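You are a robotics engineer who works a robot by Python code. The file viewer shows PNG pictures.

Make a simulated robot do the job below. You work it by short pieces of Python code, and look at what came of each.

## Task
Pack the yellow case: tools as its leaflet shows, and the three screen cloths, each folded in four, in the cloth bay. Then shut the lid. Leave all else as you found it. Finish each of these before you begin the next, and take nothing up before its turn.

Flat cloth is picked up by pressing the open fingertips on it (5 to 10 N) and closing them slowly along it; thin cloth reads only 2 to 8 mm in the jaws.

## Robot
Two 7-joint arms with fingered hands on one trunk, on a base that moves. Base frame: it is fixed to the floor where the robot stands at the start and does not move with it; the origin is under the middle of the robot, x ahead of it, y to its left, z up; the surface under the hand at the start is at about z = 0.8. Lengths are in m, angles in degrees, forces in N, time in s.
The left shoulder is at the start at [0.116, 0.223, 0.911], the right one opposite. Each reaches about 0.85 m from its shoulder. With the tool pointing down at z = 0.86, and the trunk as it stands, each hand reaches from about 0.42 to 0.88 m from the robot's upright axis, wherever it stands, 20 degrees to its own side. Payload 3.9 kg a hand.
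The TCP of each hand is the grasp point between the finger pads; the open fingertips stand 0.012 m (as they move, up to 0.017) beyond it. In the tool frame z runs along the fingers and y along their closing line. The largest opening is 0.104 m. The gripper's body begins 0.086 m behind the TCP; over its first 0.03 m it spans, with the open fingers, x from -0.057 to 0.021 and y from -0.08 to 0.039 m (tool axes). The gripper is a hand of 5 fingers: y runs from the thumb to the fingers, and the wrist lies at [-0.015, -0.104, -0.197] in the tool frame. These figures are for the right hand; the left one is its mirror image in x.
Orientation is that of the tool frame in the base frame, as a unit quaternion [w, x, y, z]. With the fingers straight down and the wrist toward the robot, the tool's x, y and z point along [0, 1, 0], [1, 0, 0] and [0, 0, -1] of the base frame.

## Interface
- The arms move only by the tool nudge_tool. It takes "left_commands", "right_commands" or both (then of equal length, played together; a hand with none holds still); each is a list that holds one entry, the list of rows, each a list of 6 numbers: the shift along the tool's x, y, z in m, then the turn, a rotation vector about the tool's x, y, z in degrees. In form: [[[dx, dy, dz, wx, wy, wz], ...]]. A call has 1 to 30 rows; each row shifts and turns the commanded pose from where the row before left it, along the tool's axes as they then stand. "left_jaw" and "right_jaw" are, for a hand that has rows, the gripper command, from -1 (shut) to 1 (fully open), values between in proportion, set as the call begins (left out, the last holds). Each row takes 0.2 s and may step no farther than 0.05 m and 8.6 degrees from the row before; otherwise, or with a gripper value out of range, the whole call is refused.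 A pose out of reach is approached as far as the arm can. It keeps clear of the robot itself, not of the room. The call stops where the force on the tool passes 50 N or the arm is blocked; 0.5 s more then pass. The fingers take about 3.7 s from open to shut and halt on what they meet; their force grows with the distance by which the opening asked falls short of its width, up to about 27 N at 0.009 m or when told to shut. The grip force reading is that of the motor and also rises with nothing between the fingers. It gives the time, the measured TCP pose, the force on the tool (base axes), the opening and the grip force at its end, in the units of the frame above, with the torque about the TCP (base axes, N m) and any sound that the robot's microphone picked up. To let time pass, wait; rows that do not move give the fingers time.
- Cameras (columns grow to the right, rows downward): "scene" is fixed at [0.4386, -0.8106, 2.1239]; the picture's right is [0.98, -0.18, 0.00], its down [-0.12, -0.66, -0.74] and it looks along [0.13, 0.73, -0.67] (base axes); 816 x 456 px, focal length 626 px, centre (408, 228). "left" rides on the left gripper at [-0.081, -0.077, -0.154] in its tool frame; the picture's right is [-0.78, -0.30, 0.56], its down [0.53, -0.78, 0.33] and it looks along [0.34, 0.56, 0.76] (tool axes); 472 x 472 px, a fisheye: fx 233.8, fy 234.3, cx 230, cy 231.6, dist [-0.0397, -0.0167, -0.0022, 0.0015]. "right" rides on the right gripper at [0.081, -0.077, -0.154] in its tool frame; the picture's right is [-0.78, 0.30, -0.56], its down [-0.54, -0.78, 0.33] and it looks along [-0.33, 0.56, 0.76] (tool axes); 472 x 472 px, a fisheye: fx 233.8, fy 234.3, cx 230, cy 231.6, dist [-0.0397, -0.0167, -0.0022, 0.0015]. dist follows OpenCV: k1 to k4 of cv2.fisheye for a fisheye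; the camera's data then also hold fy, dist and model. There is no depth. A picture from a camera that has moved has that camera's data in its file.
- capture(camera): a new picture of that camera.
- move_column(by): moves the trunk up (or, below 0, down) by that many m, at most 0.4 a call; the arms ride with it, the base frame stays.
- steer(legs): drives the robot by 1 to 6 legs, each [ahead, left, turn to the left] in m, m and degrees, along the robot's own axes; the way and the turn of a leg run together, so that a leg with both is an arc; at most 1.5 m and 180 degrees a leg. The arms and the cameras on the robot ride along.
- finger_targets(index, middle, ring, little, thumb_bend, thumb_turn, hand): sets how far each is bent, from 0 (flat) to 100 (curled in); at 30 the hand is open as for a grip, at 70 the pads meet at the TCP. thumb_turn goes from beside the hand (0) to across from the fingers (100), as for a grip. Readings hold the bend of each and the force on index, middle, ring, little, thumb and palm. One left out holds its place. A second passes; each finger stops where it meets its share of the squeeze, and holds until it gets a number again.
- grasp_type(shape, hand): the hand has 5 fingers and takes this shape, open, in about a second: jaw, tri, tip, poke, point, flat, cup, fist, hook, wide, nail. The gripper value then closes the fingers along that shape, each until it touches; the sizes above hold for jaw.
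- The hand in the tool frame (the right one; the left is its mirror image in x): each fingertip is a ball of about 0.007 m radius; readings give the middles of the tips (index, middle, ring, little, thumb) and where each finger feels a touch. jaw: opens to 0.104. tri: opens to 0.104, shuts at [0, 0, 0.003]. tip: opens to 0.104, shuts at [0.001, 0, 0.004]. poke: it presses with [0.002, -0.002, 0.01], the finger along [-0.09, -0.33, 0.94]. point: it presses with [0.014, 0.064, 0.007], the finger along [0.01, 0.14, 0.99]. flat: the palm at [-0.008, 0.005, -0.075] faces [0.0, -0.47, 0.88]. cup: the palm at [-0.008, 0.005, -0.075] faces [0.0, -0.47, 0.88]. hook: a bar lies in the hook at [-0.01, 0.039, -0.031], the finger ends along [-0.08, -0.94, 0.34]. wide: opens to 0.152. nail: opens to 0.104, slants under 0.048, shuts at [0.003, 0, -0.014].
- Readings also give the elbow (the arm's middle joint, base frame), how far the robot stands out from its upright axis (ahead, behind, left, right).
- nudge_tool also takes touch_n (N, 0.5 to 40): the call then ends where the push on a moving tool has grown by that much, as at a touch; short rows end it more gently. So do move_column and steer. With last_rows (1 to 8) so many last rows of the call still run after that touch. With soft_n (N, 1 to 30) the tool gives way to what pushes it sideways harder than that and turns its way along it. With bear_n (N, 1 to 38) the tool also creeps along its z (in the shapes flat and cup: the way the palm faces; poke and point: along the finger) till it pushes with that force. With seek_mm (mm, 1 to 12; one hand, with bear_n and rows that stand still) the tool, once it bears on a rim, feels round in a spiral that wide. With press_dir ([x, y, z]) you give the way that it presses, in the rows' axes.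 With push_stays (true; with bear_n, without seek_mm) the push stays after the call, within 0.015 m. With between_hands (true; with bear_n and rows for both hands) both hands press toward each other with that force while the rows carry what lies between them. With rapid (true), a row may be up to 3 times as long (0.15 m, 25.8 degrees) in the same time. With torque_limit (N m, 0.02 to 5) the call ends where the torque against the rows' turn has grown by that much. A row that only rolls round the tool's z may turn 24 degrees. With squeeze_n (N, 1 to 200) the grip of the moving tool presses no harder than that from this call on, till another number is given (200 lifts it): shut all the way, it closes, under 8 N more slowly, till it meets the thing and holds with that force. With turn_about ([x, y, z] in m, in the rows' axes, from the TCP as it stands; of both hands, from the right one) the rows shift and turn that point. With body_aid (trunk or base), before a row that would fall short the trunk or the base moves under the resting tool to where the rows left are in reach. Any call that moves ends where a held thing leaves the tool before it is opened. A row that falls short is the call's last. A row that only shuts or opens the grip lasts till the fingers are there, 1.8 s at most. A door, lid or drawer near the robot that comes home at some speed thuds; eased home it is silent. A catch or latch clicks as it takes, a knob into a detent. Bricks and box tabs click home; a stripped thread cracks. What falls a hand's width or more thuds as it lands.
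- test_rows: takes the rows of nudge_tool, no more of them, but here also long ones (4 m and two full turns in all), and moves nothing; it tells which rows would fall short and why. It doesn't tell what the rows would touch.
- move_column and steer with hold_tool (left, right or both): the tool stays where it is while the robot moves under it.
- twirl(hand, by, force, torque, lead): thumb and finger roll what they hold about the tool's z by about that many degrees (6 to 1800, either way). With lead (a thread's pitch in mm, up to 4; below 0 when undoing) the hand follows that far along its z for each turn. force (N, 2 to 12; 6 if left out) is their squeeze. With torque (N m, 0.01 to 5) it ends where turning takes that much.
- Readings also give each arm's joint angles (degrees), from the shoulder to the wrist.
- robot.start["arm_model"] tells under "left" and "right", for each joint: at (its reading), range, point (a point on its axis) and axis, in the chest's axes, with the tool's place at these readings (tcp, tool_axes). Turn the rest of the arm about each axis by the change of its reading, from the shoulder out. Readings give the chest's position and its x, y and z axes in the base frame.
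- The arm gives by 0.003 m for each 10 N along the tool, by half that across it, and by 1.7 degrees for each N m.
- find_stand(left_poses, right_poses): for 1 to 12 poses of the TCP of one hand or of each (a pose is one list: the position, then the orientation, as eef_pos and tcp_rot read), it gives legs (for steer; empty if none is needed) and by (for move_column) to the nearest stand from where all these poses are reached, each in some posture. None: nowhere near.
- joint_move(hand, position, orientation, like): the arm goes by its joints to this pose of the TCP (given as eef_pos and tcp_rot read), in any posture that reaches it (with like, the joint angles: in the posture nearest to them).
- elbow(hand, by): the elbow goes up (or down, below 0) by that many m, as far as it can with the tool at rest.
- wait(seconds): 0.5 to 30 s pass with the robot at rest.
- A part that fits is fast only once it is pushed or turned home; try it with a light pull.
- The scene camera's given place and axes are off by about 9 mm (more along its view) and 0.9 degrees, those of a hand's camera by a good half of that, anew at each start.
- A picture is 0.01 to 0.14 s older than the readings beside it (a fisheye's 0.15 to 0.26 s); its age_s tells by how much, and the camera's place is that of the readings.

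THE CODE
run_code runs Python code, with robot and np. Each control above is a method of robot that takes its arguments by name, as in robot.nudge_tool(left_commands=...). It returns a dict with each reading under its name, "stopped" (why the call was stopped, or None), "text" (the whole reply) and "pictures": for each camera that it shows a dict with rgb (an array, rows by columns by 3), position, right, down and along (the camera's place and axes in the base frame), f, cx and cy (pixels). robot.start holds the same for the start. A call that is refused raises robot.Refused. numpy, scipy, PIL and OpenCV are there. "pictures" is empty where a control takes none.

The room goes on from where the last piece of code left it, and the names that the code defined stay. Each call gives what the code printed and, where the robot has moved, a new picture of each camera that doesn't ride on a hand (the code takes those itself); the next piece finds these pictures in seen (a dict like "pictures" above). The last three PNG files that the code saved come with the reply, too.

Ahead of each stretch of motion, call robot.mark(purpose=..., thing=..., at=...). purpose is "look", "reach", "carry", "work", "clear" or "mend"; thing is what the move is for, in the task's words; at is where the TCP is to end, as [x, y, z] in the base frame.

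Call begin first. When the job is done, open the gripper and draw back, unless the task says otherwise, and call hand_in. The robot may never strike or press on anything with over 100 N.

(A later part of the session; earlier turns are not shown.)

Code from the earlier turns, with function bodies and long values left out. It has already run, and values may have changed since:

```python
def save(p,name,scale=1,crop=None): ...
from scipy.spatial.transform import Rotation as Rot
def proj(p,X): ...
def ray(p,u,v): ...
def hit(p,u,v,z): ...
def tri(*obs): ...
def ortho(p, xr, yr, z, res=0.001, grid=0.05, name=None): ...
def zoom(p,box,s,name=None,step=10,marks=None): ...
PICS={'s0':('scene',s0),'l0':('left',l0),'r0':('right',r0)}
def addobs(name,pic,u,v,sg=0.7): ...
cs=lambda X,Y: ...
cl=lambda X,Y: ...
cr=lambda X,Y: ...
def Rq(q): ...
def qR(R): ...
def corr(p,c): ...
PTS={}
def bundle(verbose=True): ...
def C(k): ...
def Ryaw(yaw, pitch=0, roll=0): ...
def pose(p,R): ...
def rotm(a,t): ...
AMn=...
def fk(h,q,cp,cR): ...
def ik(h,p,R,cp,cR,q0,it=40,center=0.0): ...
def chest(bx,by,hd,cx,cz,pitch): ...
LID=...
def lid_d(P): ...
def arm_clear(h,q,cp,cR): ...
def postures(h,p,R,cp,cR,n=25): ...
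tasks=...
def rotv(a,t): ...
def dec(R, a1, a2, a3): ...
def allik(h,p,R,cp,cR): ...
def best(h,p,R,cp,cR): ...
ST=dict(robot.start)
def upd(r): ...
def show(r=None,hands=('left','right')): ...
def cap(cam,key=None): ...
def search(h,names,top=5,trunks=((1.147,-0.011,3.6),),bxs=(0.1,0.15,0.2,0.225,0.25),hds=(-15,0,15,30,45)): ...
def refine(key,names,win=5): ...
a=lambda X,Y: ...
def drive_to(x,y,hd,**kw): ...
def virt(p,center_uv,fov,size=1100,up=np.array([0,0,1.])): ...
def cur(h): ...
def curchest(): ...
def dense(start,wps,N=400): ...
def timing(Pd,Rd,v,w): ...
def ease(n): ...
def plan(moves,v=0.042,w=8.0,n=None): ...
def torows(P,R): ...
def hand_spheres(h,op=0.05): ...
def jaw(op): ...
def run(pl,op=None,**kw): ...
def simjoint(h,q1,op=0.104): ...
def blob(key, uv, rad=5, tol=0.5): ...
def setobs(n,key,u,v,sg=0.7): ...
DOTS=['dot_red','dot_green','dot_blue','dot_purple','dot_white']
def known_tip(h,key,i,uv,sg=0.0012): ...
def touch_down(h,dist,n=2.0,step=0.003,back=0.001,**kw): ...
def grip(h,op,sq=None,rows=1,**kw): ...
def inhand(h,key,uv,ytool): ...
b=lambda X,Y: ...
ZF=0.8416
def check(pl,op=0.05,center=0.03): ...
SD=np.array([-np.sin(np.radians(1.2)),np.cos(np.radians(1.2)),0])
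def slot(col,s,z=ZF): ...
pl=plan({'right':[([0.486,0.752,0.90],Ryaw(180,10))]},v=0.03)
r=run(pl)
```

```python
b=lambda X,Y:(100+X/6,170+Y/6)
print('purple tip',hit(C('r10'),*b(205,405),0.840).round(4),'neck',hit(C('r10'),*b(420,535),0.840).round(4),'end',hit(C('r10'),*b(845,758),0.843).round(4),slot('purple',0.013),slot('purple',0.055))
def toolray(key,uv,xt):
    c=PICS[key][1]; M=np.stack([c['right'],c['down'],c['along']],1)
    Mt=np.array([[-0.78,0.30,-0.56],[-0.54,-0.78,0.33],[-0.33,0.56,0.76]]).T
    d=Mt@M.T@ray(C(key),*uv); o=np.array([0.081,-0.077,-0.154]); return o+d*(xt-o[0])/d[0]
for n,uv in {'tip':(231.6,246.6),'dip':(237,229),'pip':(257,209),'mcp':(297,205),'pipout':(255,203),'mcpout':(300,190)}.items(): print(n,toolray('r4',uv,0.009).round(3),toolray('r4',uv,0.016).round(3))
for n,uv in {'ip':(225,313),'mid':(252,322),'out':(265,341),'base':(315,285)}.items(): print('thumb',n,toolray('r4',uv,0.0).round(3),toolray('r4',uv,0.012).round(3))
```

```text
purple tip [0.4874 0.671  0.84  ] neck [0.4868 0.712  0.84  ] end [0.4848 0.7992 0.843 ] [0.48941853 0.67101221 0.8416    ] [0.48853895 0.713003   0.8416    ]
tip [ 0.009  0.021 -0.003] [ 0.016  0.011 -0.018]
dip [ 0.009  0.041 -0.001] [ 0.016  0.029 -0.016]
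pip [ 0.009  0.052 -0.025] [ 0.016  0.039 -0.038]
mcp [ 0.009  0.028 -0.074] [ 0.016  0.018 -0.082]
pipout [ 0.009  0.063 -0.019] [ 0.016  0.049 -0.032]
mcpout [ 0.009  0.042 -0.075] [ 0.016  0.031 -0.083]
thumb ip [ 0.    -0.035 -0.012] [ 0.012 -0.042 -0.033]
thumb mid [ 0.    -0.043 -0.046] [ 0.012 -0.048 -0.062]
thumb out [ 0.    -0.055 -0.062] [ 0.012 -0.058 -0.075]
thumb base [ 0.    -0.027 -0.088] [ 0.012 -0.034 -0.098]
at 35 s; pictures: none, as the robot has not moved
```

```python
CR=Rot.from_euler('z',1.2,degrees=True).as_matrix()
LID.update(o=np.array([0.6146,0.463,0.850]),u=CR@np.array([np.sin(np.radians(15)),0,np.cos(np.radians(15))]),n=CR@np.array([np.cos(np.radians(15)),0,-np.sin(np.radians(15))]),w=CR@np.array([0,1.,0]),L=0.229,W=0.368,T=0.028)
def lid_d(P):
    d=np.atleast_2d(P)-LID['o']; a=np.stack([d@LID['u'],d@LID['w'],d@LID['n']],1); hi=np.array([LID['L'],LID['W'],LID['T']])
    d1=np.linalg.norm(np.maximum(0,np.maximum(-a,a-hi)),axis=1)
    lo=np.array([LID['L'],0.145,0.008]); hi=np.array([LID['L']+0.025,0.225,0.02])
    return np.minimum(d1,np.linalg.norm(np.maximum(0,np.maximum(lo-a,a-hi)),axis=1))
def box_d(P,lo,hi): return np.linalg.norm(np.maximum(0,np.maximum(np.array(lo)-P,P-np.array(hi))),axis=1)
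def tip_spheres(op,shape='tip'):
    t=op/2+0.007
    S=[(0.081,-0.077,-0.154,0.022),(0.088,-0.088,-0.17,0.024),(0.045,-0.08,-0.16,0.02),(-0.015,-0.104,-0.197,0.052),(-0.015,-0.07,-0.15,0.042),(-0.017,-0.03,-0.115,0.04),(0,-0.045,-0.095,0.026),(0,-0.03-t*0.4,-0.055,0.017),(0,-0.012-t*0.9,-0.02,0.01)]
    for x in (0.008,-0.011,-0.028,-0.046):
        S+=[(x,0.026,-0.075,0.015)]
        if x>0 or (shape=='tri' and x>-0.02): S+=[(x,0.031+t*0.5,-0.034,0.010),(x,0.015+t*0.8,-0.010,0.009)]
        else: S+=[(x,0.029,-0.033,0.012),(x,0.002,-0.03,0.01)]
    return np.array(S)
red_e=np.array([0.674,0.545,0.8075]); red_d=np.array([np.cos(np.radians(105)),np.sin(np.radians(105)),0])
cp,cR=curchest(); res=[]
for shape in ('tip','tri'):
  S=tip_spheres(0.03,shape)
  for s in (0.012,0.025):
    for yaw in range(150,250,5):
      for roll in range(-60,61,5):
        for pitch in (0,-6,-12):
          R=Ryaw(yaw,pitch,roll); p=red_e+red_d*s-R@np.array([0.003,0,0.004]); W=p+S[:,:3]@R.T
          c=min((lid_d(W)-S[:,3]).min(),(box_d(W,[0.37,0.463,0.8],[0.607,0.83,0.847])-S[:,3]).min(),(box_d(W,[0.757,0.456,0.8],[0.793,0.491,0.823])-S[:,3]).min())
          zc=(W[:,2]-S[:,3]).min()-0.8
          if c>-0.004 and zc>0.0:
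              sc,inf=best('right',p,R,cp,cR)
              if sc>3: res.append((shape,s,yaw,roll,pitch,round(c,4),round(zc,3),round(sc),inf))
res.sort(key=lambda r:-(r[5]-0.0002*abs(r[2]-195)+0.0003*r[4]))
print(len(res))
for r in res[:25]: print(r)
```

```text
24
('tip', 0.012, 220, -55, -12, np.float64(-0.001), np.float64(0.001), 5, ([85, 24, -132, 40, -14, 110, -25], [0.69, 0.37, 1.09], np.float64(0.013)))
('tri', 0.012, 220, -55, -12, np.float64(-0.001), np.float64(0.001), 5, ([85, 24, -132, 40, -14, 110, -25], [0.69, 0.37, 1.09], np.float64(0.013)))
('tip', 0.012, 215, -55, -12, np.float64(-0.0025), np.float64(0.001), 10, ([87, 27, -134, 46, -11, 105, -23], [0.69, 0.35, 1.1], np.float64(0.026)))
('tri', 0.012, 215, -55, -12, np.float64(-0.0025), np.float64(0.001), 10, ([87, 27, -134, 46, -11, 105, -23], [0.69, 0.35, 1.1], np.float64(0.026)))
('tip', 0.012, 240, -55, 0, np.float64(-0.0013), np.float64(0.002), 3, ([83, 25, -118, 42, 148, -112, 151], [0.68, 0.37, 1.08], np.float64(0.009)))
('tri', 0.012, 240, -55, 0, np.float64(-0.0013), np.float64(0.002), 3, ([83, 25, -118, 42, 148, -112, 151], [0.68, 0.37, 1.08], np.float64(0.009)))
('tip', 0.012, 230, -55, -6, np.float64(-0.0016), np.float64(0.004), 5, ([85, 24, -127, 41, 158, -110, 153], [0.68, 0.37, 1.09], np.float64(0.01)))
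('tri', 0.012, 230, -55, -6, np.float64(-0.0016), np.float64(0.004), 5, ([85, 24, -127, 41, 158, -110, 153], [0.68, 0.37, 1.09], np.float64(0.01)))
('tip', 0.012, 210, -55, -12, np.float64(-0.0039), np.float64(0.001), 15, ([87, 31, -131, 50, -11, 100, -19], [0.7, 0.33, 1.1], np.float64(0.042)))
('tri', 0.012, 210, -55, -12, np.float64(-0.0039), np.float64(0.001), 15, ([87, 31, -131, 50, -11, 100, -19], [0.7, 0.33, 1.1], np.float64(0.042)))
('tip', 0.012, 225, -55, -6, np.float64(-0.0034), np.float64(0.004), 9, ([87, 26, -133, 46, -15, 105, -26], [0.69, 0.36, 1.1], np.float64(0.019)))
('tri', 0.012, 225, -55, -6, np.float64(-0.0034), np.float64(0.004), 9, ([87, 26, -133, 46, -15, 105, -26], [0.69, 0.36, 1.1], np.float64(0.019)))
('tip', 0.012, 235, -55, 0, np.float64(-0.0035), np.float64(0.002), 9, ([85, 27, -124, 46, 154, -106, 153], [0.69, 0.35, 1.09], np.float64(0.018)))
('tri', 0.012, 235, -55, 0, np.float64(-0.0035), np.float64(0.002), 9, ([85, 27, -124, 46, 154, -106, 153], [0.69, 0.35, 1.09], np.float64(0.018)))
('tip', 0.012, 150, 30, -12, np.float64(0.0002), np.float64(0.002), 10, ([71, 29, -82, 47, -53, 101, 100], [0.68, 0.34, 1.04], np.float64(0.019)))
('tri', 0.012, 150, 30, -12, np.float64(0.0002), np.float64(0.002), 10, ([71, 29, -82, 47, -53, 101, 100], [0.68, 0.34, 1.04], np.float64(0.019)))
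('tip', 0.012, 155, 30, -12, np.float64(-0.0025), np.float64(0.002), 3, ([71, 26, -82, 44, -56, 105, 96], [0.67, 0.36, 1.03], np.float64(0.006)))
('tri', 0.012, 155, 30, -12, np.float64(-0.0025), np.float64(0.002), 3, ([71, 26, -82, 44, -56, 105, 96], [0.67, 0.36, 1.03], np.float64(0.006)))
('tip', 0.012, 150, 30, -6, np.float64(-0.0037), np.float64(0.002), 5, ([72, 28, -81, 50, -59, 101, 102], [0.68, 0.34, 1.04], np.float64(0.01)))
('tri', 0.012, 150, 30, -6, np.float64(-0.0037), np.float64(0.002), 5, ([72, 28, -81, 50, -59, 101, 102], [0.68, 0.34, 1.04], np.float64(0.01)))
('tip', 0.012, 150, 25, -12, np.float64(-0.002), np.float64(0.007), 15, ([71, 32, -82, 54, -53, 97, 98], [0.68, 0.32, 1.04], np.float64(0.029)))
('tri', 0.012, 150, 25, -12, np.float64(-0.002), np.float64(0.007), 15, ([71, 32, -82, 54, -53, 97, 98], [0.68, 0.32, 1.04], np.float64(0.029)))
('tip', 0.025, 150, 30, -12, np.float64(-0.0028), np.float64(0.002), 4, ([71, 26, -82, 45, -54, 101, 100], [0.68, 0.35, 1.03], np.float64(0.009)))
('tri', 0.025, 150, 30, -12, np.float64(-0.0028), np.float64(0.002), 4, ([71, 26, -82, 45, -54, 101, 100], [0.68, 0.35, 1.03], np.float64(0.009)))
at 35 s; pictures: none, as the robot has not moved
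```

```python
def best(h,p,R,cp,cR,neg=True):
    o=allik(h,p,R,cp,cR)
    if o is None: return -1,None
    sc=np.minimum(np.minimum(o['m'],o['cl']*500),(o['E'][:,2]-0.92)*400)
    if neg: sc=np.where((o['Q'][:,5]<0),sc,-1)
    i=np.argmax(sc)
    return sc[i],(o['Q'][i].round().astype(int).tolist(),o['E'][i].round(2).tolist(),round(o['cl'][i],3))
bx=(0.0,0.05,0.1,0.15,0.2)
search('right',['rslotA','white','wslot','blue180','bslotA','green-90','gslotA'],5,bxs=bx)
search('right',['rslotA'],3,bxs=bx)
tasks['p1']=([0.564,0.7985,0.86],Ryaw(50)); tasks['p3']=([0.5665,0.681,0.86],Ryaw(50))
search('right',['flux','p1','solder','cup','p3'],5,bxs=bx)
tasks['p1L']=([0.564,0.7985,0.86],Ryaw(0))
for fy in (30,45,60,80,100):
    tasks['fluxL']=([0.775,0.4735,0.812],Ryaw(fy)); print(fy); search('left',['fluxL','p1L'],2,bxs=(0.15,0.2,0.225))
tasks['solderL']=([0.89,0.24,0.812],Ryaw(-20)); tasks['cupL']=([0.465,0.16,0.82],Ryaw(-110))
search('left',['solderL','p1L','cupL'],3,bxs=(0.15,0.2,0.225))
```

```text
right ['rslotA', 'white', 'wslot', 'blue180', 'bslotA', 'green-90', 'gslotA']
   [27.5, 0.0, 0.45, 45.0, 1.147] [28.0, 30.0, 33.0, 29.0, 29.0, 36.0, 28.0]
   [26.3, 0.0, 0.4, 45.0, 1.147] [26.0, 28.0, 34.0, 27.0, 31.0, 31.0, 28.0]
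   [25.9, 0.0, 0.55, 30.0, 1.147] [28.0, 43.0, 34.0, 26.0, 31.0, 35.0, 29.0]
   [25.5, 0.0, 0.5, 45.0, 1.147] [25.0, 34.0, 32.0, 30.0, 28.0, 42.0, 27.0]
   [25.3, 0.0, 0.6, 30.0, 1.147] [27.0, 48.0, 33.0, 25.0, 30.0, 41.0, 28.0]
right ['rslotA']
   [28.1, 0.0, 0.55, 30.0, 1.147] [28.0]
   [27.5, 0.0, 0.45, 45.0, 1.147] [28.0]
   [27.1, 0.0, 0.6, 30.0, 1.147] [27.0]
right ['flux', 'p1', 'solder', 'cup', 'p3']
   [24.0, 0.1, 0.45, 30.0, 1.147] [34.0, 32.0, 28.0, 24.0, 42.0]
   [23.2, 0.2, 0.55, 15.0, 1.147] [34.0, 26.0, 46.0, 28.0, 23.0]
   [21.1, 0.15, 0.5, 30.0, 1.147] [34.0, 35.0, 50.0, 21.0, 26.0]
   [20.8, 0.15, 0.5, 15.0, 1.147] [34.0, 21.0, 22.0, 27.0, 39.0]
   [19.5, 0.1, 0.45, 45.0, 1.147] [34.0, 35.0, 48.0, 20.0, 29.0]
30
left ['fluxL', 'p1L']
   [-1.0, 0.225, 0.6, 45.0, 1.147] [-1]
   [-1.0, 0.225, 0.6, 30.0, 1.147] [-1]
45
left ['fluxL', 'p1L']
   [4.7, 0.225, 0.15, 30.0, 1.147] [5.0, 59.0]
   [4.7, 0.225, 0.15, -15.0, 1.147] [5.0, 41.0]
60
left ['fluxL', 'p1L']
   [16.2, 0.225, 0.05, -15.0, 1.147] [16.0, 41.0]
   [16.2, 0.2, 0.05, -15.0, 1.147] [16.0, 41.0]
80
left ['fluxL', 'p1L']
   [24.8, 0.2, 0.05, 15.0, 1.147] [25.0, 28.0]
   [22.5, 0.15, 0.05, 0.0, 1.147] [22.0, 32.0]
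100
left ['fluxL', 'p1L']
   [26.0, 0.15, 0.05, -15.0, 1.147] [26.0, 39.0]
   [22.6, 0.15, 0.1, 0.0, 1.147] [23.0, 56.0]
left ['solderL', 'p1L', 'cupL']
   [27.3, 0.15, 0.25, -15.0, 1.147] [27.0, 36.0, 28.0]
   [24.5, 0.2, 0.2, 0.0, 1.147] [24.0, 45.0, 25.0]
   [23.2, 0.15, 0.3, -15.0, 1.147] [23.0, 32.0, 34.0]
at 35 s; pictures: none, as the robot has not moved
```

```python
def point_spheres():
    S=[(0.081,-0.077,-0.154,0.022),(0.088,-0.088,-0.17,0.024),(0.045,-0.08,-0.16,0.02),(-0.015,-0.104,-0.197,0.052),(-0.015,-0.07,-0.15,0.042),(-0.017,-0.03,-0.115,0.04),(0,-0.035,-0.095,0.026),(0.005,-0.03,-0.055,0.02),(0.0,-0.01,-0.025,0.013),
       (0.0135,0.061,-0.018,0.0085),(0.013,0.056,-0.035,0.0095),(0.012,0.048,-0.048,0.01),(0.011,0.037,-0.062,0.011)]
    for x in (0.008,-0.011,-0.028,-0.046):
        S+=[(x,0.026,-0.075,0.015)]
        if x<0: S+=[(x,0.029,-0.033,0.012),(x,0.002,-0.03,0.01)]
    return np.array(S)
PT=np.array([0.014,0.064,0.0]); red_n=np.array([red_d[1],-red_d[0],0])
def clr(p,R,S):
    W=p+S[:,:3]@R.T
    return (lid_d(W)-S[:,3]).min(),(box_d(W,[0.37,0.463,0.8],[0.607,0.83,0.847])-S[:,3]).min(),(box_d(W,[0.757,0.456,0.8],[0.793,0.491,0.823])-S[:,3]).min(),(W[:,2]-S[:,3]).min()-0.8
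S=point_spheres(); res=[]
t0=red_e+red_d*0.052-red_n*0.019+[0,0,0.0015]
for yaw in range(100,175,10):
    for roll in range(-40,41,10):
        for pitch in (0,-5,-10,-15):
            R=Ryaw(yaw,pitch,roll); p=t0-R@PT; c=clr(p,R,S); c2=clr(p+[0.06,-0.01,0],R,S)
            sc,inf=best('right',p,R,cp,cR); sc2,_=best('right',p+[0.06,-0.01,0],R,cp,cR)
            if min(sc,sc2)>15: res.append((round(min(min(c),min(c2)),4),yaw,roll,pitch,np.round(c,3).tolist(),np.round(c2,3).tolist(),round(min(sc,sc2)),inf))
res.sort(key=lambda r:-r[0])
for r in res[:14]: print(r)
```

```text
(np.float64(0.0086), 170, -40, -15, [0.009, 0.032, 0.012, 0.009], [0.063, 0.092, 0.037, 0.009], 21, ([56, 43, -62, 66, 128, -82, -143], [0.67, 0.24, 1.0], np.float64(0.076)))
(np.float64(0.0073), 170, -30, -15, [0.008, 0.033, 0.029, 0.007], [0.063, 0.093, 0.047, 0.007], 22, ([64, 41, -73, 63, 130, -83, -136], [0.68, 0.26, 1.02], np.float64(0.064)))
(np.float64(0.0067), 130, 20, 0, [0.008, 0.034, 0.046, 0.007], [0.064, 0.094, 0.029, 0.007], 24, ([71, 43, -82, 70, 119, -80, -65], [0.69, 0.26, 1.05], np.float64(0.048)))
(np.float64(0.0067), 140, 20, 0, [0.008, 0.033, 0.054, 0.007], [0.063, 0.093, 0.041, 0.007], 17, ([72, 37, -82, 62, 118, -88, -74], [0.69, 0.3, 1.05], np.float64(0.034)))
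(np.float64(0.0067), 160, 0, -10, [0.007, 0.033, 0.058, 0.008], [0.062, 0.093, 0.048, 0.008], 17, ([72, 36, -82, 59, 124, -87, -105], [0.69, 0.3, 1.05], np.float64(0.038)))
(np.float64(0.0062), 150, 10, -5, [0.006, 0.032, 0.055, 0.012], [0.062, 0.092, 0.043, 0.012], 19, ([72, 37, -82, 62, 120, -86, -88], [0.69, 0.29, 1.05], np.float64(0.037)))
(np.float64(0.0061), 140, 10, -5, [0.006, 0.032, 0.044, 0.012], [0.062, 0.092, 0.029, 0.012], 25, ([71, 44, -82, 71, 121, -77, -80], [0.69, 0.26, 1.05], np.float64(0.05)))
(np.float64(0.0058), 150, 0, -10, [0.006, 0.032, 0.045, 0.008], [0.062, 0.092, 0.032, 0.008], 27, ([68, 43, -77, 68, 122, -80, -95], [0.69, 0.26, 1.04], np.float64(0.054)))
(np.float64(0.0056), 170, -40, -10, [0.006, 0.031, 0.026, 0.014], [0.061, 0.091, 0.038, 0.014], 26, ([54, 46, -59, 74, 124, -76, -139], [0.67, 0.22, 1.0], np.float64(0.073)))
(np.float64(0.0055), 130, 10, -5, [0.006, 0.032, 0.04, 0.012], [0.062, 0.092, 0.019, 0.012], 27, ([69, 50, -81, 80, 120, -69, -71], [0.69, 0.22, 1.05], np.float64(0.055)))
(np.float64(0.0055), 160, -20, -15, [0.006, 0.032, 0.046, 0.005], [0.062, 0.092, 0.035, 0.005], 28, ([63, 44, -72, 68, 127, -78, -121], [0.68, 0.25, 1.02], np.float64(0.068)))
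(np.float64(0.0055), 170, -20, -10, [0.005, 0.032, 0.061, 0.012], [0.062, 0.092, 0.052, 0.012], 24, ([71, 41, -82, 66, 129, -80, -126], [0.69, 0.27, 1.05], np.float64(0.049)))
(np.float64(0.0055), 170, -20, -15, [0.009, 0.033, 0.047, 0.005], [0.063, 0.093, 0.053, 0.005], 19, ([68, 37, -78, 58, 129, -87, -129], [0.68, 0.29, 1.03], np.float64(0.051)))
(np.float64(0.0052), 130, 10, -10, [0.007, 0.033, 0.033, 0.005], [0.063, 0.093, 0.01, 0.005], 34, ([67, 51, -81, 78, 126, -67, -76], [0.68, 0.21, 1.05], np.float64(0.068)))
at 35 s; pictures: none, as the robot has not moved
```

```python
robot.mark(purpose='reach',thing='red screwdriver',at=[0.70,0.55,0.81])
r=upd(robot.grasp_type(shape='point',hand='right')); print(r['right_fingertips'],r['right_bend'])
PT=np.array(r['right_fingertips'][0])
RK=Ryaw(140,-5,15)
hov=np.array([0.678,0.565,0.845])-RK@PT; print(hov)
wp=[([0.50,0.72,1.0],Ryaw(175,8)),([0.56,0.61,1.125],Ryaw(160,5)),([0.70,0.51,1.135],Ryaw(145,0)),([0.795,0.47,1.05],Ryaw(140,-5,8)),(hov+[0.025,-0.02,0.06],RK),(hov,RK)]
pl=plan({'right':wp}); check(pl,0.10)
S=point_spheres(); print(np.array([clr(p,R,np.r_[S,[[*PT,0.007]]]) for p,R in zip(*pl['right'])]).round(3)[:,0])
```

```text
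[[0.0142, 0.0636, -0.0014], [-0.0094, -0.0079, -0.0523], [-0.0249, -0.0107, -0.0569], [-0.0378, -0.0101, -0.0625], [0.0184, 0.0318, -0.0262]] [28.0, 97.0, 97.0, 96.0, 100.0, 61.0]
[0.73410392 0.53348435 0.83462339]
right rows 22 ok True jmargin 7 arm-lid 0.055 hand-lid 0.031 (row 14) zmin 0.818 wall -0.014 elbz 1.07 q [75.0, 43.0, -82.0, 62.0, 124.0, -89.0, -81.0] elb [0.7  0.26 1.07]
test: every row is in reach
[0.069 0.074 0.089 0.103 0.116 0.119 0.122 0.122 0.11  0.086 0.069 0.069
 0.064 0.047 0.033 0.028 0.035 0.039 0.039 0.038 0.036 0.032 0.03 ]
at 36 s; pictures: scene
```

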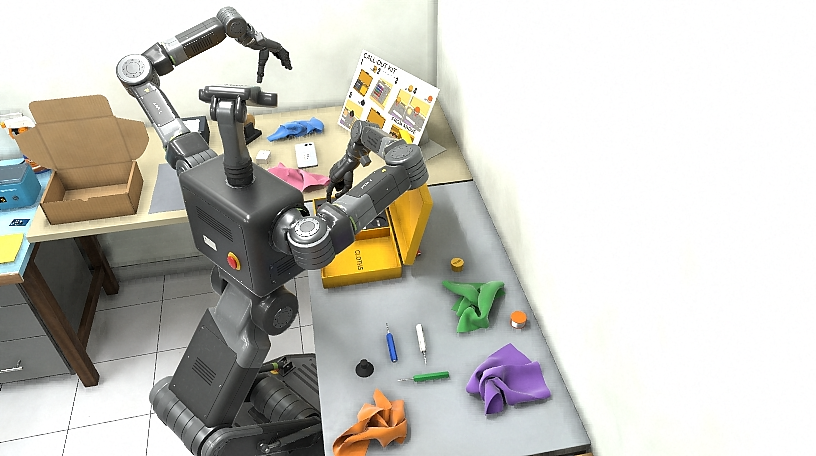

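```python
print(hit(C('r4'),640/2.5,880/2.5,0.8),hit(C('r4'),758/2.5,445/2.5,0.8),hit(C('r3'),586/2.5,455/2.5,0.8),hit(C('r3'),545/2.5,1100/2.5,0.8),hit(C('s0'),*cs(690,240),0.8),hit(C('s0'),*cs(1160,1292),0.8))
def wall_d(W): return 0.951-0.018*(W[:,1]+0.13)-W[:,0]
def point_spheres():
    S=[(0.081,-0.077,-0.154,0.022),(0.088,-0.088,-0.17,0.024),(0.045,-0.08,-0.16,0.02),(-0.015,-0.104,-0.197,0.055),(-0.015,-0.07,-0.15,0.042),(-0.017,-0.03,-0.115,0.04),(0,-0.035,-0.095,0.026),(0.008,-0.025,-0.055,0.02),(0.015,0.005,-0.033,0.012),(0.0184,0.032,-0.026,0.009),
       (0.0135,0.061,-0.018,0.0085),(0.013,0.056,-0.035,0.0095),(0.012,0.048,-0.048,0.01),(0.011,0.037,-0.062,0.011)]
    for x in (0.008,-0.011,-0.028,-0.046):
        S+=[(x,0.026,-0.075,0.015)]
        if x<0: S+=[(x,0.029,-0.033,0.012),(x,0.002,-0.03,0.01)]
    return np.array(S)
S=point_spheres()
def clr(p,R,S):
    W=p+S[:,:3]@R.T
    return (lid_d(W)-S[:,3]).min(),(box_d(W,[0.37,0.463,0.8],[0.607,0.83,0.847])-S[:,3]).min(),(box_d(W,[0.757,0.456,0.8],[0.793,0.491,0.823])-S[:,3]).min(),(W[:,2]-S[:,3]).min()-0.8,(wall_d(W)-S[:,3]).min()
RK=Ryaw(135,-3,13); RH=Ryaw(130,0,5)
t0=red_e+red_d*0.047-red_n*0.018+[0,0,0.0015]; print(t0,np.round(clr(t0-RK@PT,RK,S),3))
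hov=np.array([0.676,0.57,0.84])-RH@PT; print(hov,np.round(clr(hov,RH,S),3))
te=np.array([0.705,0.58,0.809]); RE=Ryaw(130,4,0); print(np.round(clr(te-RE@PT,RE,S),3))
wp=[([0.50,0.72,1.0],Ryaw(175,8)),([0.56,0.60,1.12],Ryaw(155,5)),([0.68,0.46,1.115],Ryaw(135,3)),([0.745,0.40,1.02],Ryaw(125,0,0)),([0.74,0.47,0.89],Ryaw(128,0,3)),(hov,RH)]
pl=plan({'right':wp}); check(pl,0.10)
print(np.array([clr(p,R,np.r_[S,[[*PT,0.007]]]) for p,R in zip(*pl['right'])]).round(3)[:,[0,2,4]].T)
```

```text
[0.93586746 0.52895286 0.8       ] [0.92360931 0.88961945 0.8       ] [0.92132506 0.88981968 0.8       ] [0.94327661 0.09950831 0.8       ] [0.92334687 0.88276916 0.8       ] [ 0.94618146 -0.1308685   0.8       ]
[0.64444884 0.58573977 0.809     ] [0.008 0.034 0.044 0.01  0.065]
[0.72762426 0.53029399 0.83736772] [0.026 0.064 0.054 0.048 0.066]
[0.043 0.091 0.034 0.017 0.059]
right rows 22 ok True jmargin 21 arm-lid 0.055 hand-lid -0.003 (row 14) zmin 0.824 wall 0.078 elbz 1.09 q [79.0, 54.0, -88.0, 83.0, 120.0, -69.0, -71.0] elb [0.69 0.2  1.09]
test: every row is in reach
[[ 0.066  0.072  0.086  0.103  0.115  0.124  0.126  0.122  0.106  0.083
   0.073  0.066  0.061  0.032 -0.001  0.011  0.013  0.009  0.015  0.022
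   0.026  0.026  0.026]
 [ 0.352  0.364  0.375  0.381  0.386  0.391  0.396  0.396  0.383  0.362
   0.343  0.328  0.315  0.291  0.258  0.221  0.182  0.148  0.118  0.09
   0.064  0.056  0.054]
 [ 0.326  0.322  0.315  0.306  0.294  0.282  0.268  0.252  0.232  0.209
   0.185  0.16   0.134  0.11   0.09   0.075  0.07   0.067  0.065  0.063
   0.063  0.065  0.066]]
at 36 s; pictures: scene
```

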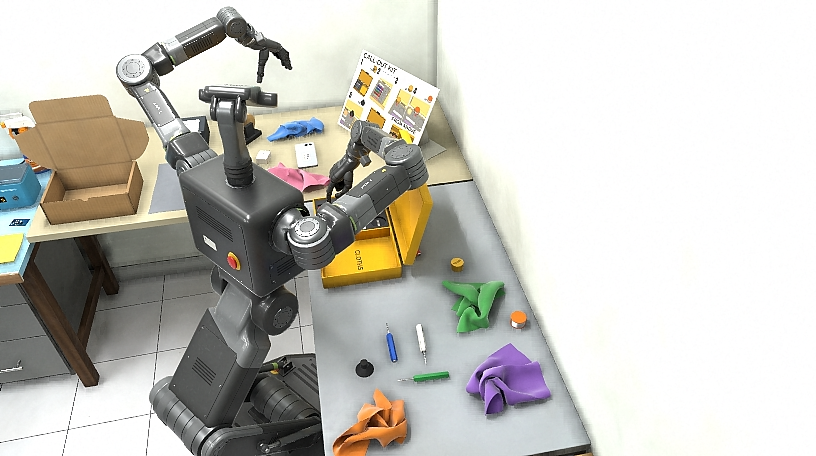

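```python
def wall_d(W): return 0.947-0.023*(W[:,1]+0.13)-W[:,0]
wp=[([0.50,0.72,1.0],Ryaw(175,8)),([0.57,0.585,1.125],Ryaw(155,5)),([0.705,0.43,1.12],Ryaw(133,3)),([0.765,0.385,1.02],Ryaw(123,2,0)),([0.758,0.465,0.89],Ryaw(126,0,2)),(hov,RH)]
pl=plan({'right':wp}); ok=check(pl,0.10)
c=np.array([clr(p,R,np.r_[S,[[*PT,0.007]]]) for p,R in zip(*pl['right'])]); print(c.min(0).round(3))
if ok and c.min()>0.02:
    r=run(pl); show(r,('right',))
    cap('right','r11'); zoom(PICS['r11'][1],(60,90,360,390),4,'r.png',marks=[proj(C('r11'),PTS[n]) for n in ('red_end','red_neck','red_tip')])
```

```text
right rows 23 ok True jmargin 17 arm-lid 0.055 hand-lid 0.022 (row 14) zmin 0.824 wall 0.065 elbz 1.09 q [78.0, 54.0, -87.0, 83.0, 120.0, -69.0, -71.0] elb [0.69 0.2  1.09]
test: every row is in reach
[0.02  0.036 0.054 0.033 0.043]
at 36 s; pictures: scene
```

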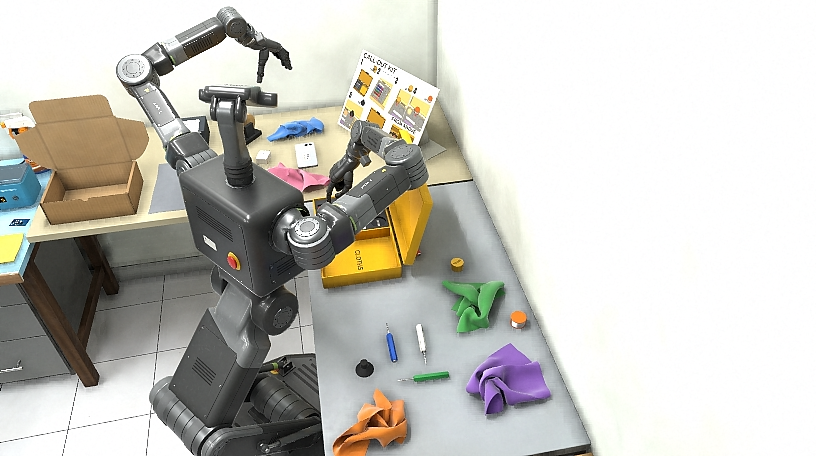

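```python
wp[2]=([0.712,0.42,1.125],Ryaw(133,3)); wp[3]=([0.77,0.378,1.02],Ryaw(123,2,0)); wp[4]=([0.762,0.462,0.89],Ryaw(126,0,2))
pl=plan({'right':wp})
c=np.array([clr(p,R,np.r_[S,[[*PT,0.007]]]) for p,R in zip(*pl['right'])]); print(c.min(0).round(3))
if c.min()>0.018:
    r=run(pl); show(r,('right',))
    cap('right','r11'); zoom(PICS['r11'][1],(60,90,360,390),4,'r.png',marks=[proj(C('r11'),PTS[n]) for n in ('red_end','red_neck','red_tip')])
```

```text
[0.026 0.036 0.054 0.033 0.039]
t 41.8 stopped None base [0.2156, 0.4327, 39.0] chest [0.2067, 0.425, 1.1478]
right [0.7274, 0.5299, 0.8366] yaw 130.2 z [-0.07 -0.06 -1.  ] F [-0.1, -0.2, 0.1] open 0.0959 gf 0.1 ff [0.0, 0.0, 0.1, 0.0, 0.1, 0.0] 
   q [94.8, 52.8, -113.0, 83.6, 134.3, -59.6, -78.1] elb [0.7, 0.215, 1.143]
at 42 s; pictures: scene, r.png
```

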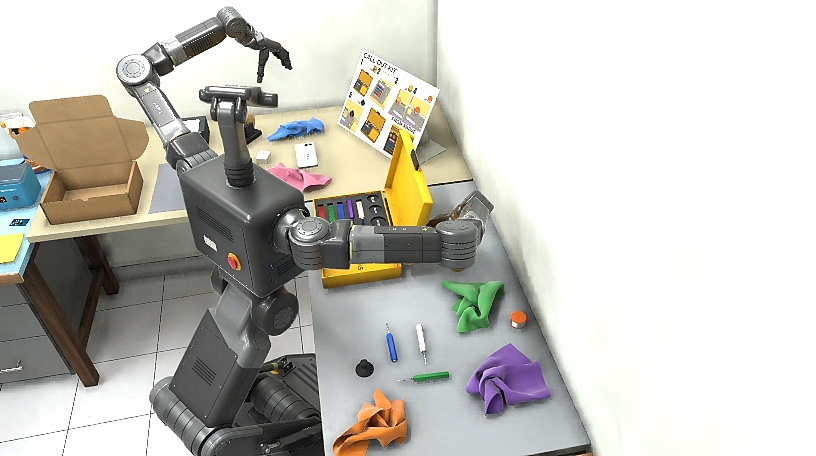

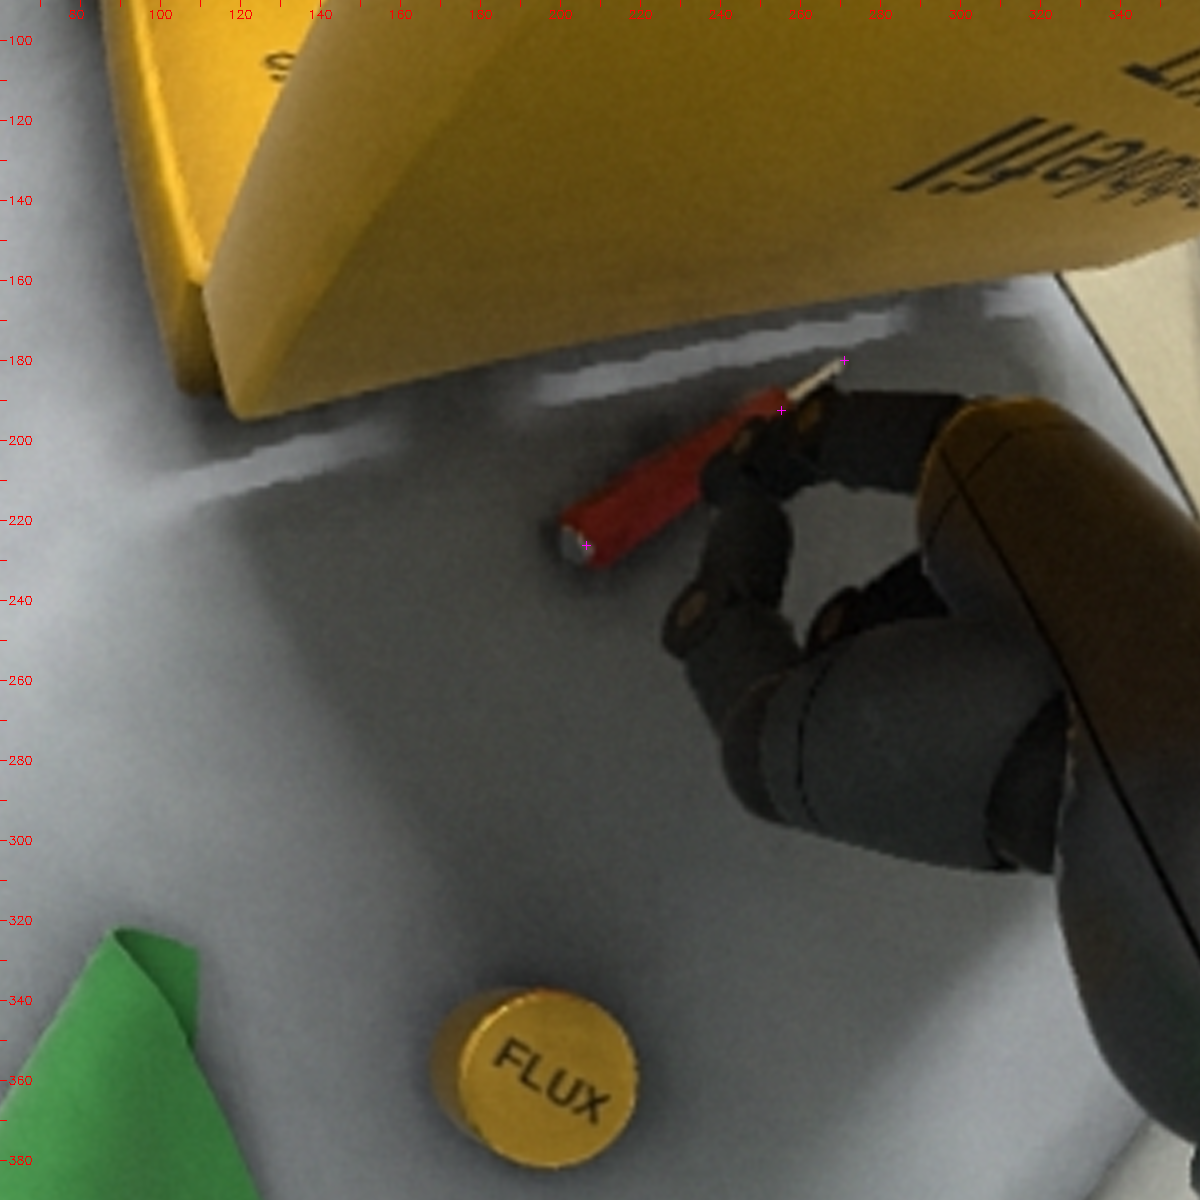

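```python
print('lid corner',hit(C('r11'),60+243/4,90+417/4,0.843))
setobs('flux_top','r11',60+549/4,90+1079/4,0.6)
PT=np.array(ST['right_fingertips'][0])
F=lambda t,R:(np.array(t)-R@PT,R)
pl=plan({'right':[F([0.660,0.583,0.829],RK),F([0.648,0.587,0.822],RK),F([0.6442,0.588,0.8095],RK)]},v=0.012,w=4)
r=run(pl,touch_n=3); show(r,('right',))
if not r['stopped']:
    robot.mark(purpose='work',thing='red screwdriver',at=[0.755,0.55,0.81])
    pl=plan({'right':[F([0.682,0.592,0.8095],Ryaw(132,1,6))]},v=0.007,w=4)
    r=run(pl); show(r,('right',))
cap('right','r12'); zoom(PICS['r12'][1],(60,90,360,390),4,'r.png')
```

```text
lid corner [0.63824144 0.4681691  0.843     ]
t 44.5 stopped None base [0.2156, 0.4327, 39.0] chest [0.2067, 0.4254, 1.148]
right [0.6972, 0.5534, 0.8044] yaw 134.0 z [-0.2  -0.12 -0.97] F [0.0, -0.1, 0.0] open 0.0959 gf 0.0 ff [0.0, 0.0, 0.0, 0.0, 0.0, 0.1] 
   q [88.7, 44.3, -112.2, 75.0, 139.8, -64.8, -81.2] elb [0.704, 0.262, 1.118]
t 46.1 stopped None base [0.2156, 0.4327, 39.0] chest [0.2067, 0.4252, 1.1485]
right [0.7344, 0.5549, 0.8093] yaw 132.4 z [-0.06 -0.08 -0.99] F [-0.1, -0.2, 0.2] open 0.0959 gf 0.1 ff [0.1, 0.0, 0.1, 0.0, 0.1, 0.0] 
   q [91.4, 45.5, -113.4, 75.1, 135.8, -60.5, -81.8] elb [0.704, 0.255, 1.13]
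at 46 s; pictures: scene, r.png
```

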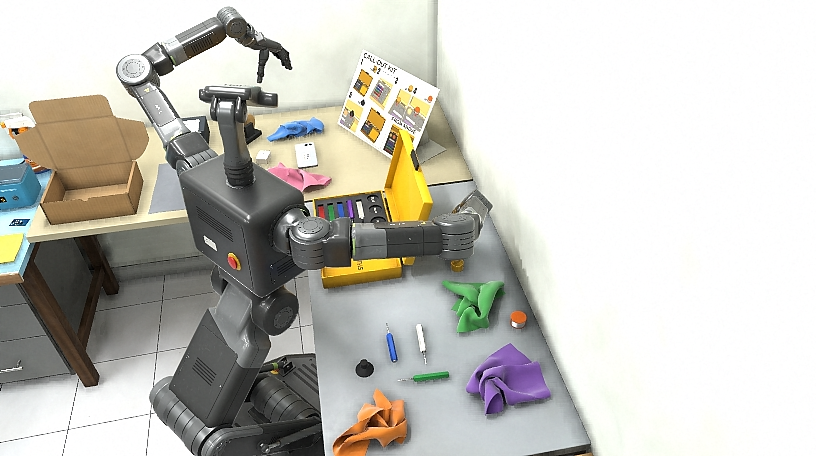

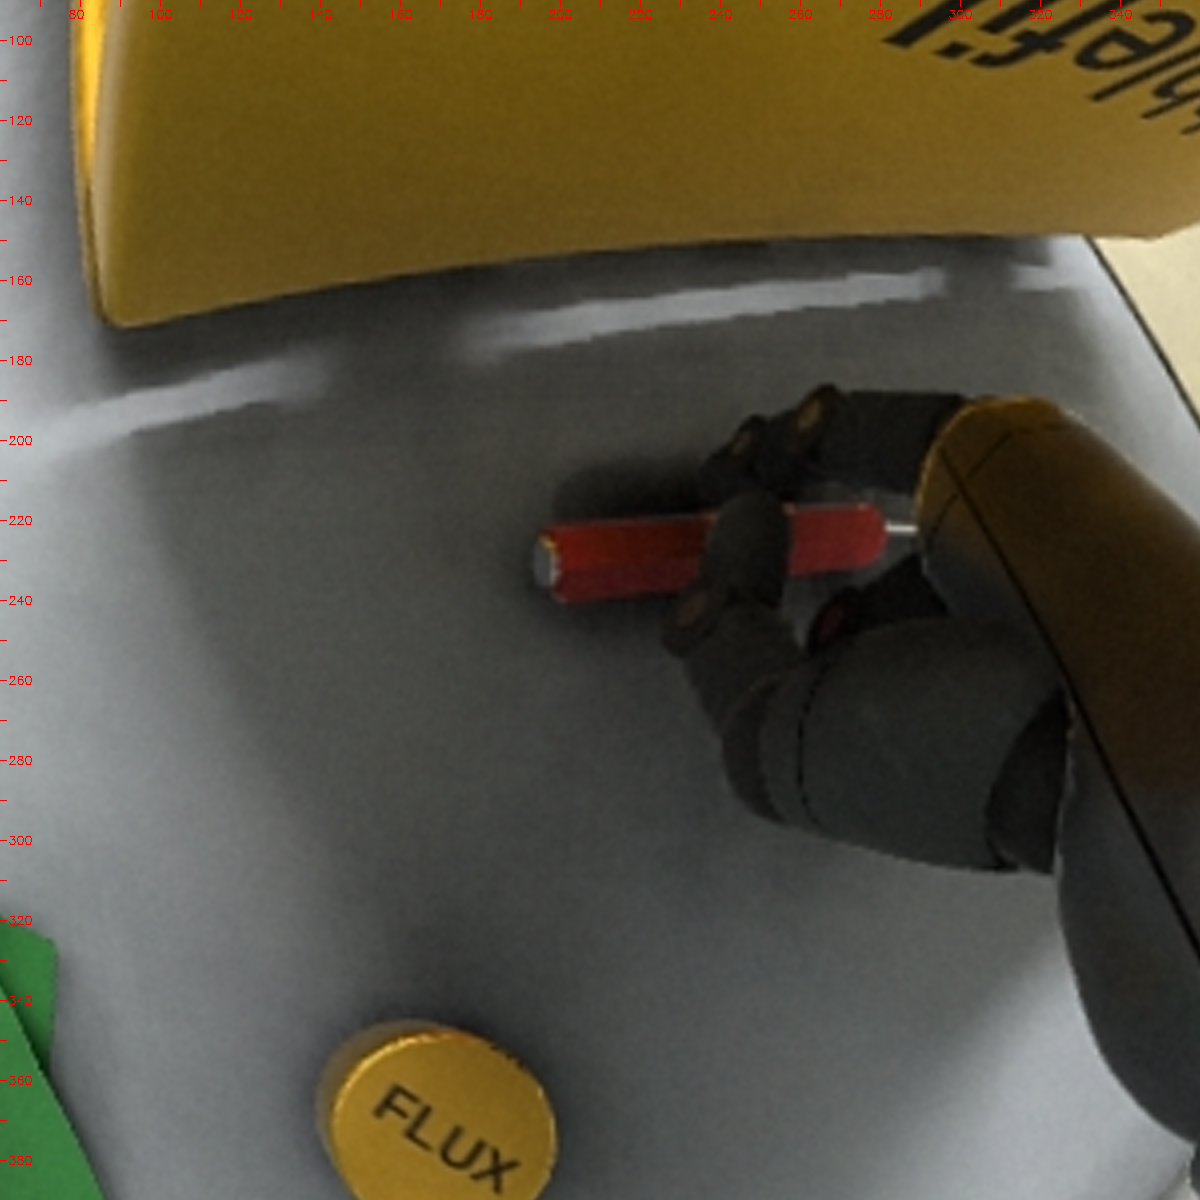

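```python
b=lambda X,Y:(60+X/4,90+Y/4)
e=hit(C('r12'),*b(560,564),0.8075); n_=hit(C('r12'),*b(878,531),0.8075); d=(n_-e); print(e.round(4),n_.round(4),np.linalg.norm(d)); th=np.degrees(np.arctan2(d[1],d[0])); print(th)
d/=np.linalg.norm(d)
St=tip_spheres(0.034,'tri'); cp,cR=curchest()
for dx,dth in ((0,0),(0.01,-7),(0.02,-15),(0.03,-22)):
    R=Ryaw(th+90+dth); p=e+d*0.044+[dx,0,0.004]
    print(dx,dth,np.round(clr(p,R,St),3),np.round(clr(p+[0,0,0.03],R,St),3),best('right',p,R,cp,cR))
```

```text
[0.6893 0.5452 0.8075] [0.7042 0.6324 0.8075] 0.08845009853636042
80.30199709732469
0 0 [0.003 0.036 0.086 0.012 0.077] [-0.005  0.044  0.093  0.042  0.077] (np.float64(4.993776521470538), ([103, 25, -139, 67, 159, -69, -122], [0.69, 0.36, 1.18], np.float64(0.01)))
0.01 -7 [0.013 0.046 0.08  0.012 0.068] [0.005 0.053 0.088 0.042 0.068] (np.float64(9.230147842141053), ([74, 36, -80, 67, 113, -86, -98], [0.69, 0.3, 1.06], np.float64(0.018)))
0.02 -15 [0.023 0.057 0.075 0.012 0.062] [0.015 0.063 0.082 0.042 0.062] (np.float64(13.058331083602194), ([74, 38, -81, 68, 114, -81, -92], [0.69, 0.29, 1.06], np.float64(0.026)))
0.03 -22 [0.033 0.069 0.07  0.012 0.056] [0.025 0.074 0.079 0.042 0.056] (np.float64(16.75224458216168), ([74, 40, -81, 69, 115, -78, -88], [0.69, 0.28, 1.06], np.float64(0.034)))
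at 46 s; pictures: none, as the robot has not moved
```

```python
pl=plan({'right':[F([0.707,0.588,0.8095],Ryaw(132,3,0))]},v=0.007,w=4)
r=run(pl); show(r,('right',))
cap('right','r13'); zoom(PICS['r13'][1],(60,90,360,390),4,'r.png')
```

```text
t 47.5 stopped None base [0.2156, 0.4327, 39.0] chest [0.2066, 0.4252, 1.1485]
right [0.7597, 0.55, 0.8128] yaw 131.8 z [ 0.04 -0.04 -1.  ] F [-0.2, 0.0, 0.1] open 0.0959 gf 0.2 ff [0.0, 0.0, 0.0, 0.0, 0.0, 0.0] 
   q [92.3, 47.9, -112.9, 76.3, 132.3, -57.3, -83.4] elb [0.704, 0.242, 1.134]
at 47 s; pictures: scene, r.png
```

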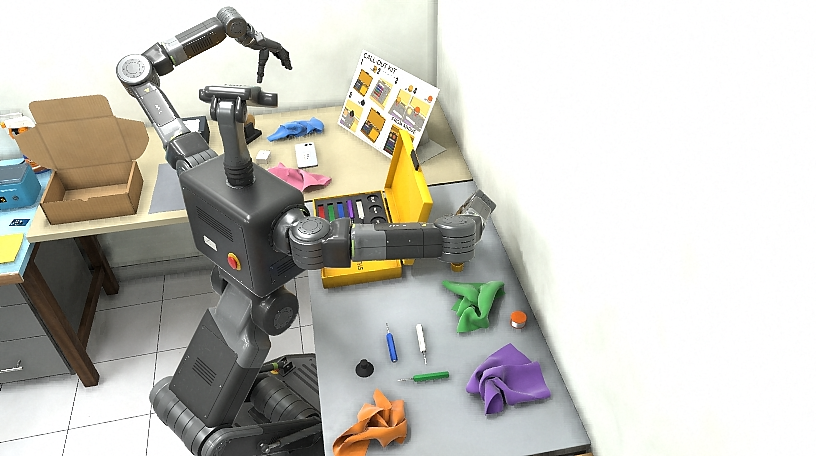

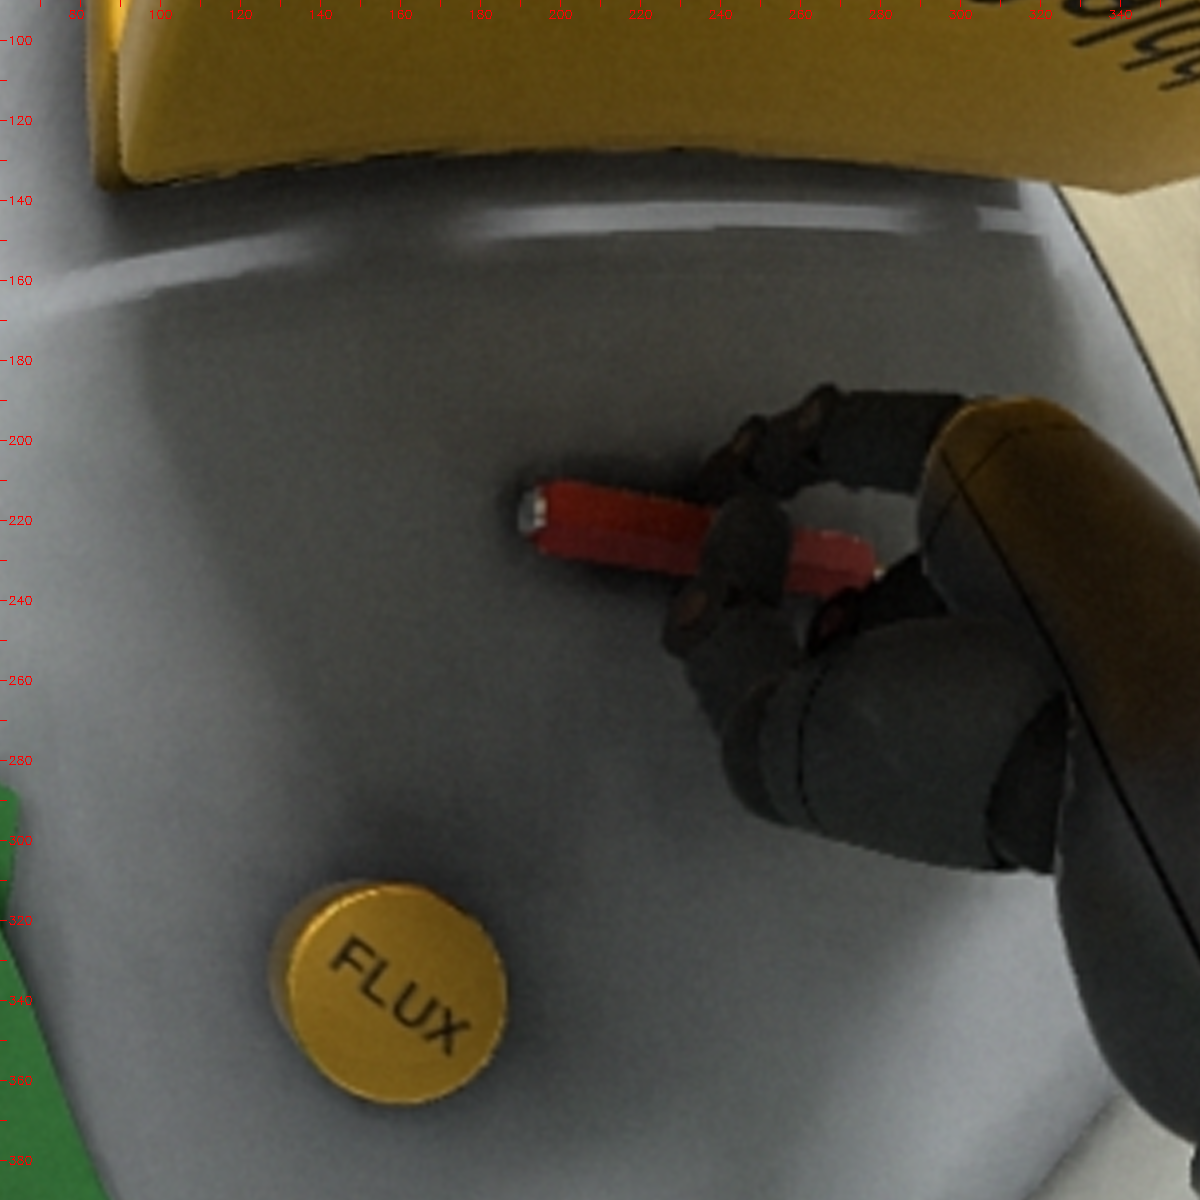

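```python
e=hit(C('r13'),*b(546,515),0.8075); n_=hit(C('r13'),*b(866,568),0.8075); d=(n_-e); print(e.round(4),n_.round(4),np.linalg.norm(d)); th=np.degrees(np.arctan2(d[1],d[0])); print(th)
d/=np.linalg.norm(d); gred=(e+n_)/2+d*0.002
R=Ryaw(th+90); p=gred+[0,0,0.004]
print(p,np.round(clr(p,R,St),3),np.round(clr(p+[0,0,0.03],R,St),3),best('right',p,R,cp,cR))
robot.mark(purpose='reach',thing='red screwdriver',at=[float(x) for x in p])
p0,R0=cur('right')
pl=plan({'right':[(p0+[-0.002,0.002,0.012],R0),([0.752,0.56,0.84],Ryaw(140))]},v=0.02)
r=run(pl); r=upd(robot.grasp_type(shape='tri',hand='right')); r=grip('right',0.034); show(r,('right',)); print(r['right_fingertips'])
cap('right','r14'); zoom(PICS['r14'][1],(120,120,360,360),5,'r.png',marks=[proj(C('r14'),x) for x in (e,n_)])
```

```text
[0.7049 0.5408 0.8075] [0.7379 0.6223 0.8075] 0.08791089415607964
67.94667584015534
[0.72217206 0.58343668 0.8115    ] [0.028 0.062 0.07  0.012 0.055] [0.02  0.068 0.079 0.042 0.055] (np.float64(14.5106990886954), ([74, 38, -81, 66, 115, -84, -96], [0.69, 0.29, 1.06], np.float64(0.029)))
t 51.5 stopped None base [0.2156, 0.4327, 39.0] chest [0.2066, 0.4252, 1.1486]
right [0.7516, 0.5604, 0.8404] yaw 139.7 z [ 0. -0. -1.] F [0.0, -0.4, 0.1] open 0.0341 gf 0.2 ff [0.1, 0.0, 0.0, 0.0, 0.0, 0.0] 
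   q [93.5, 46.2, -110.9, 74.0, 135.7, -64.6, -89.8] elb [0.705, 0.252, 1.14]
[[0.0089, 0.0236, 0.0044], [-0.0087, 0.023, 0.0041], [-0.0253, -0.0069, -0.0549], [-0.0359, -0.0091, -0.0623], [-0.0001, -0.0235, 0.0029]]
at 51 s; pictures: scene, r.png
```

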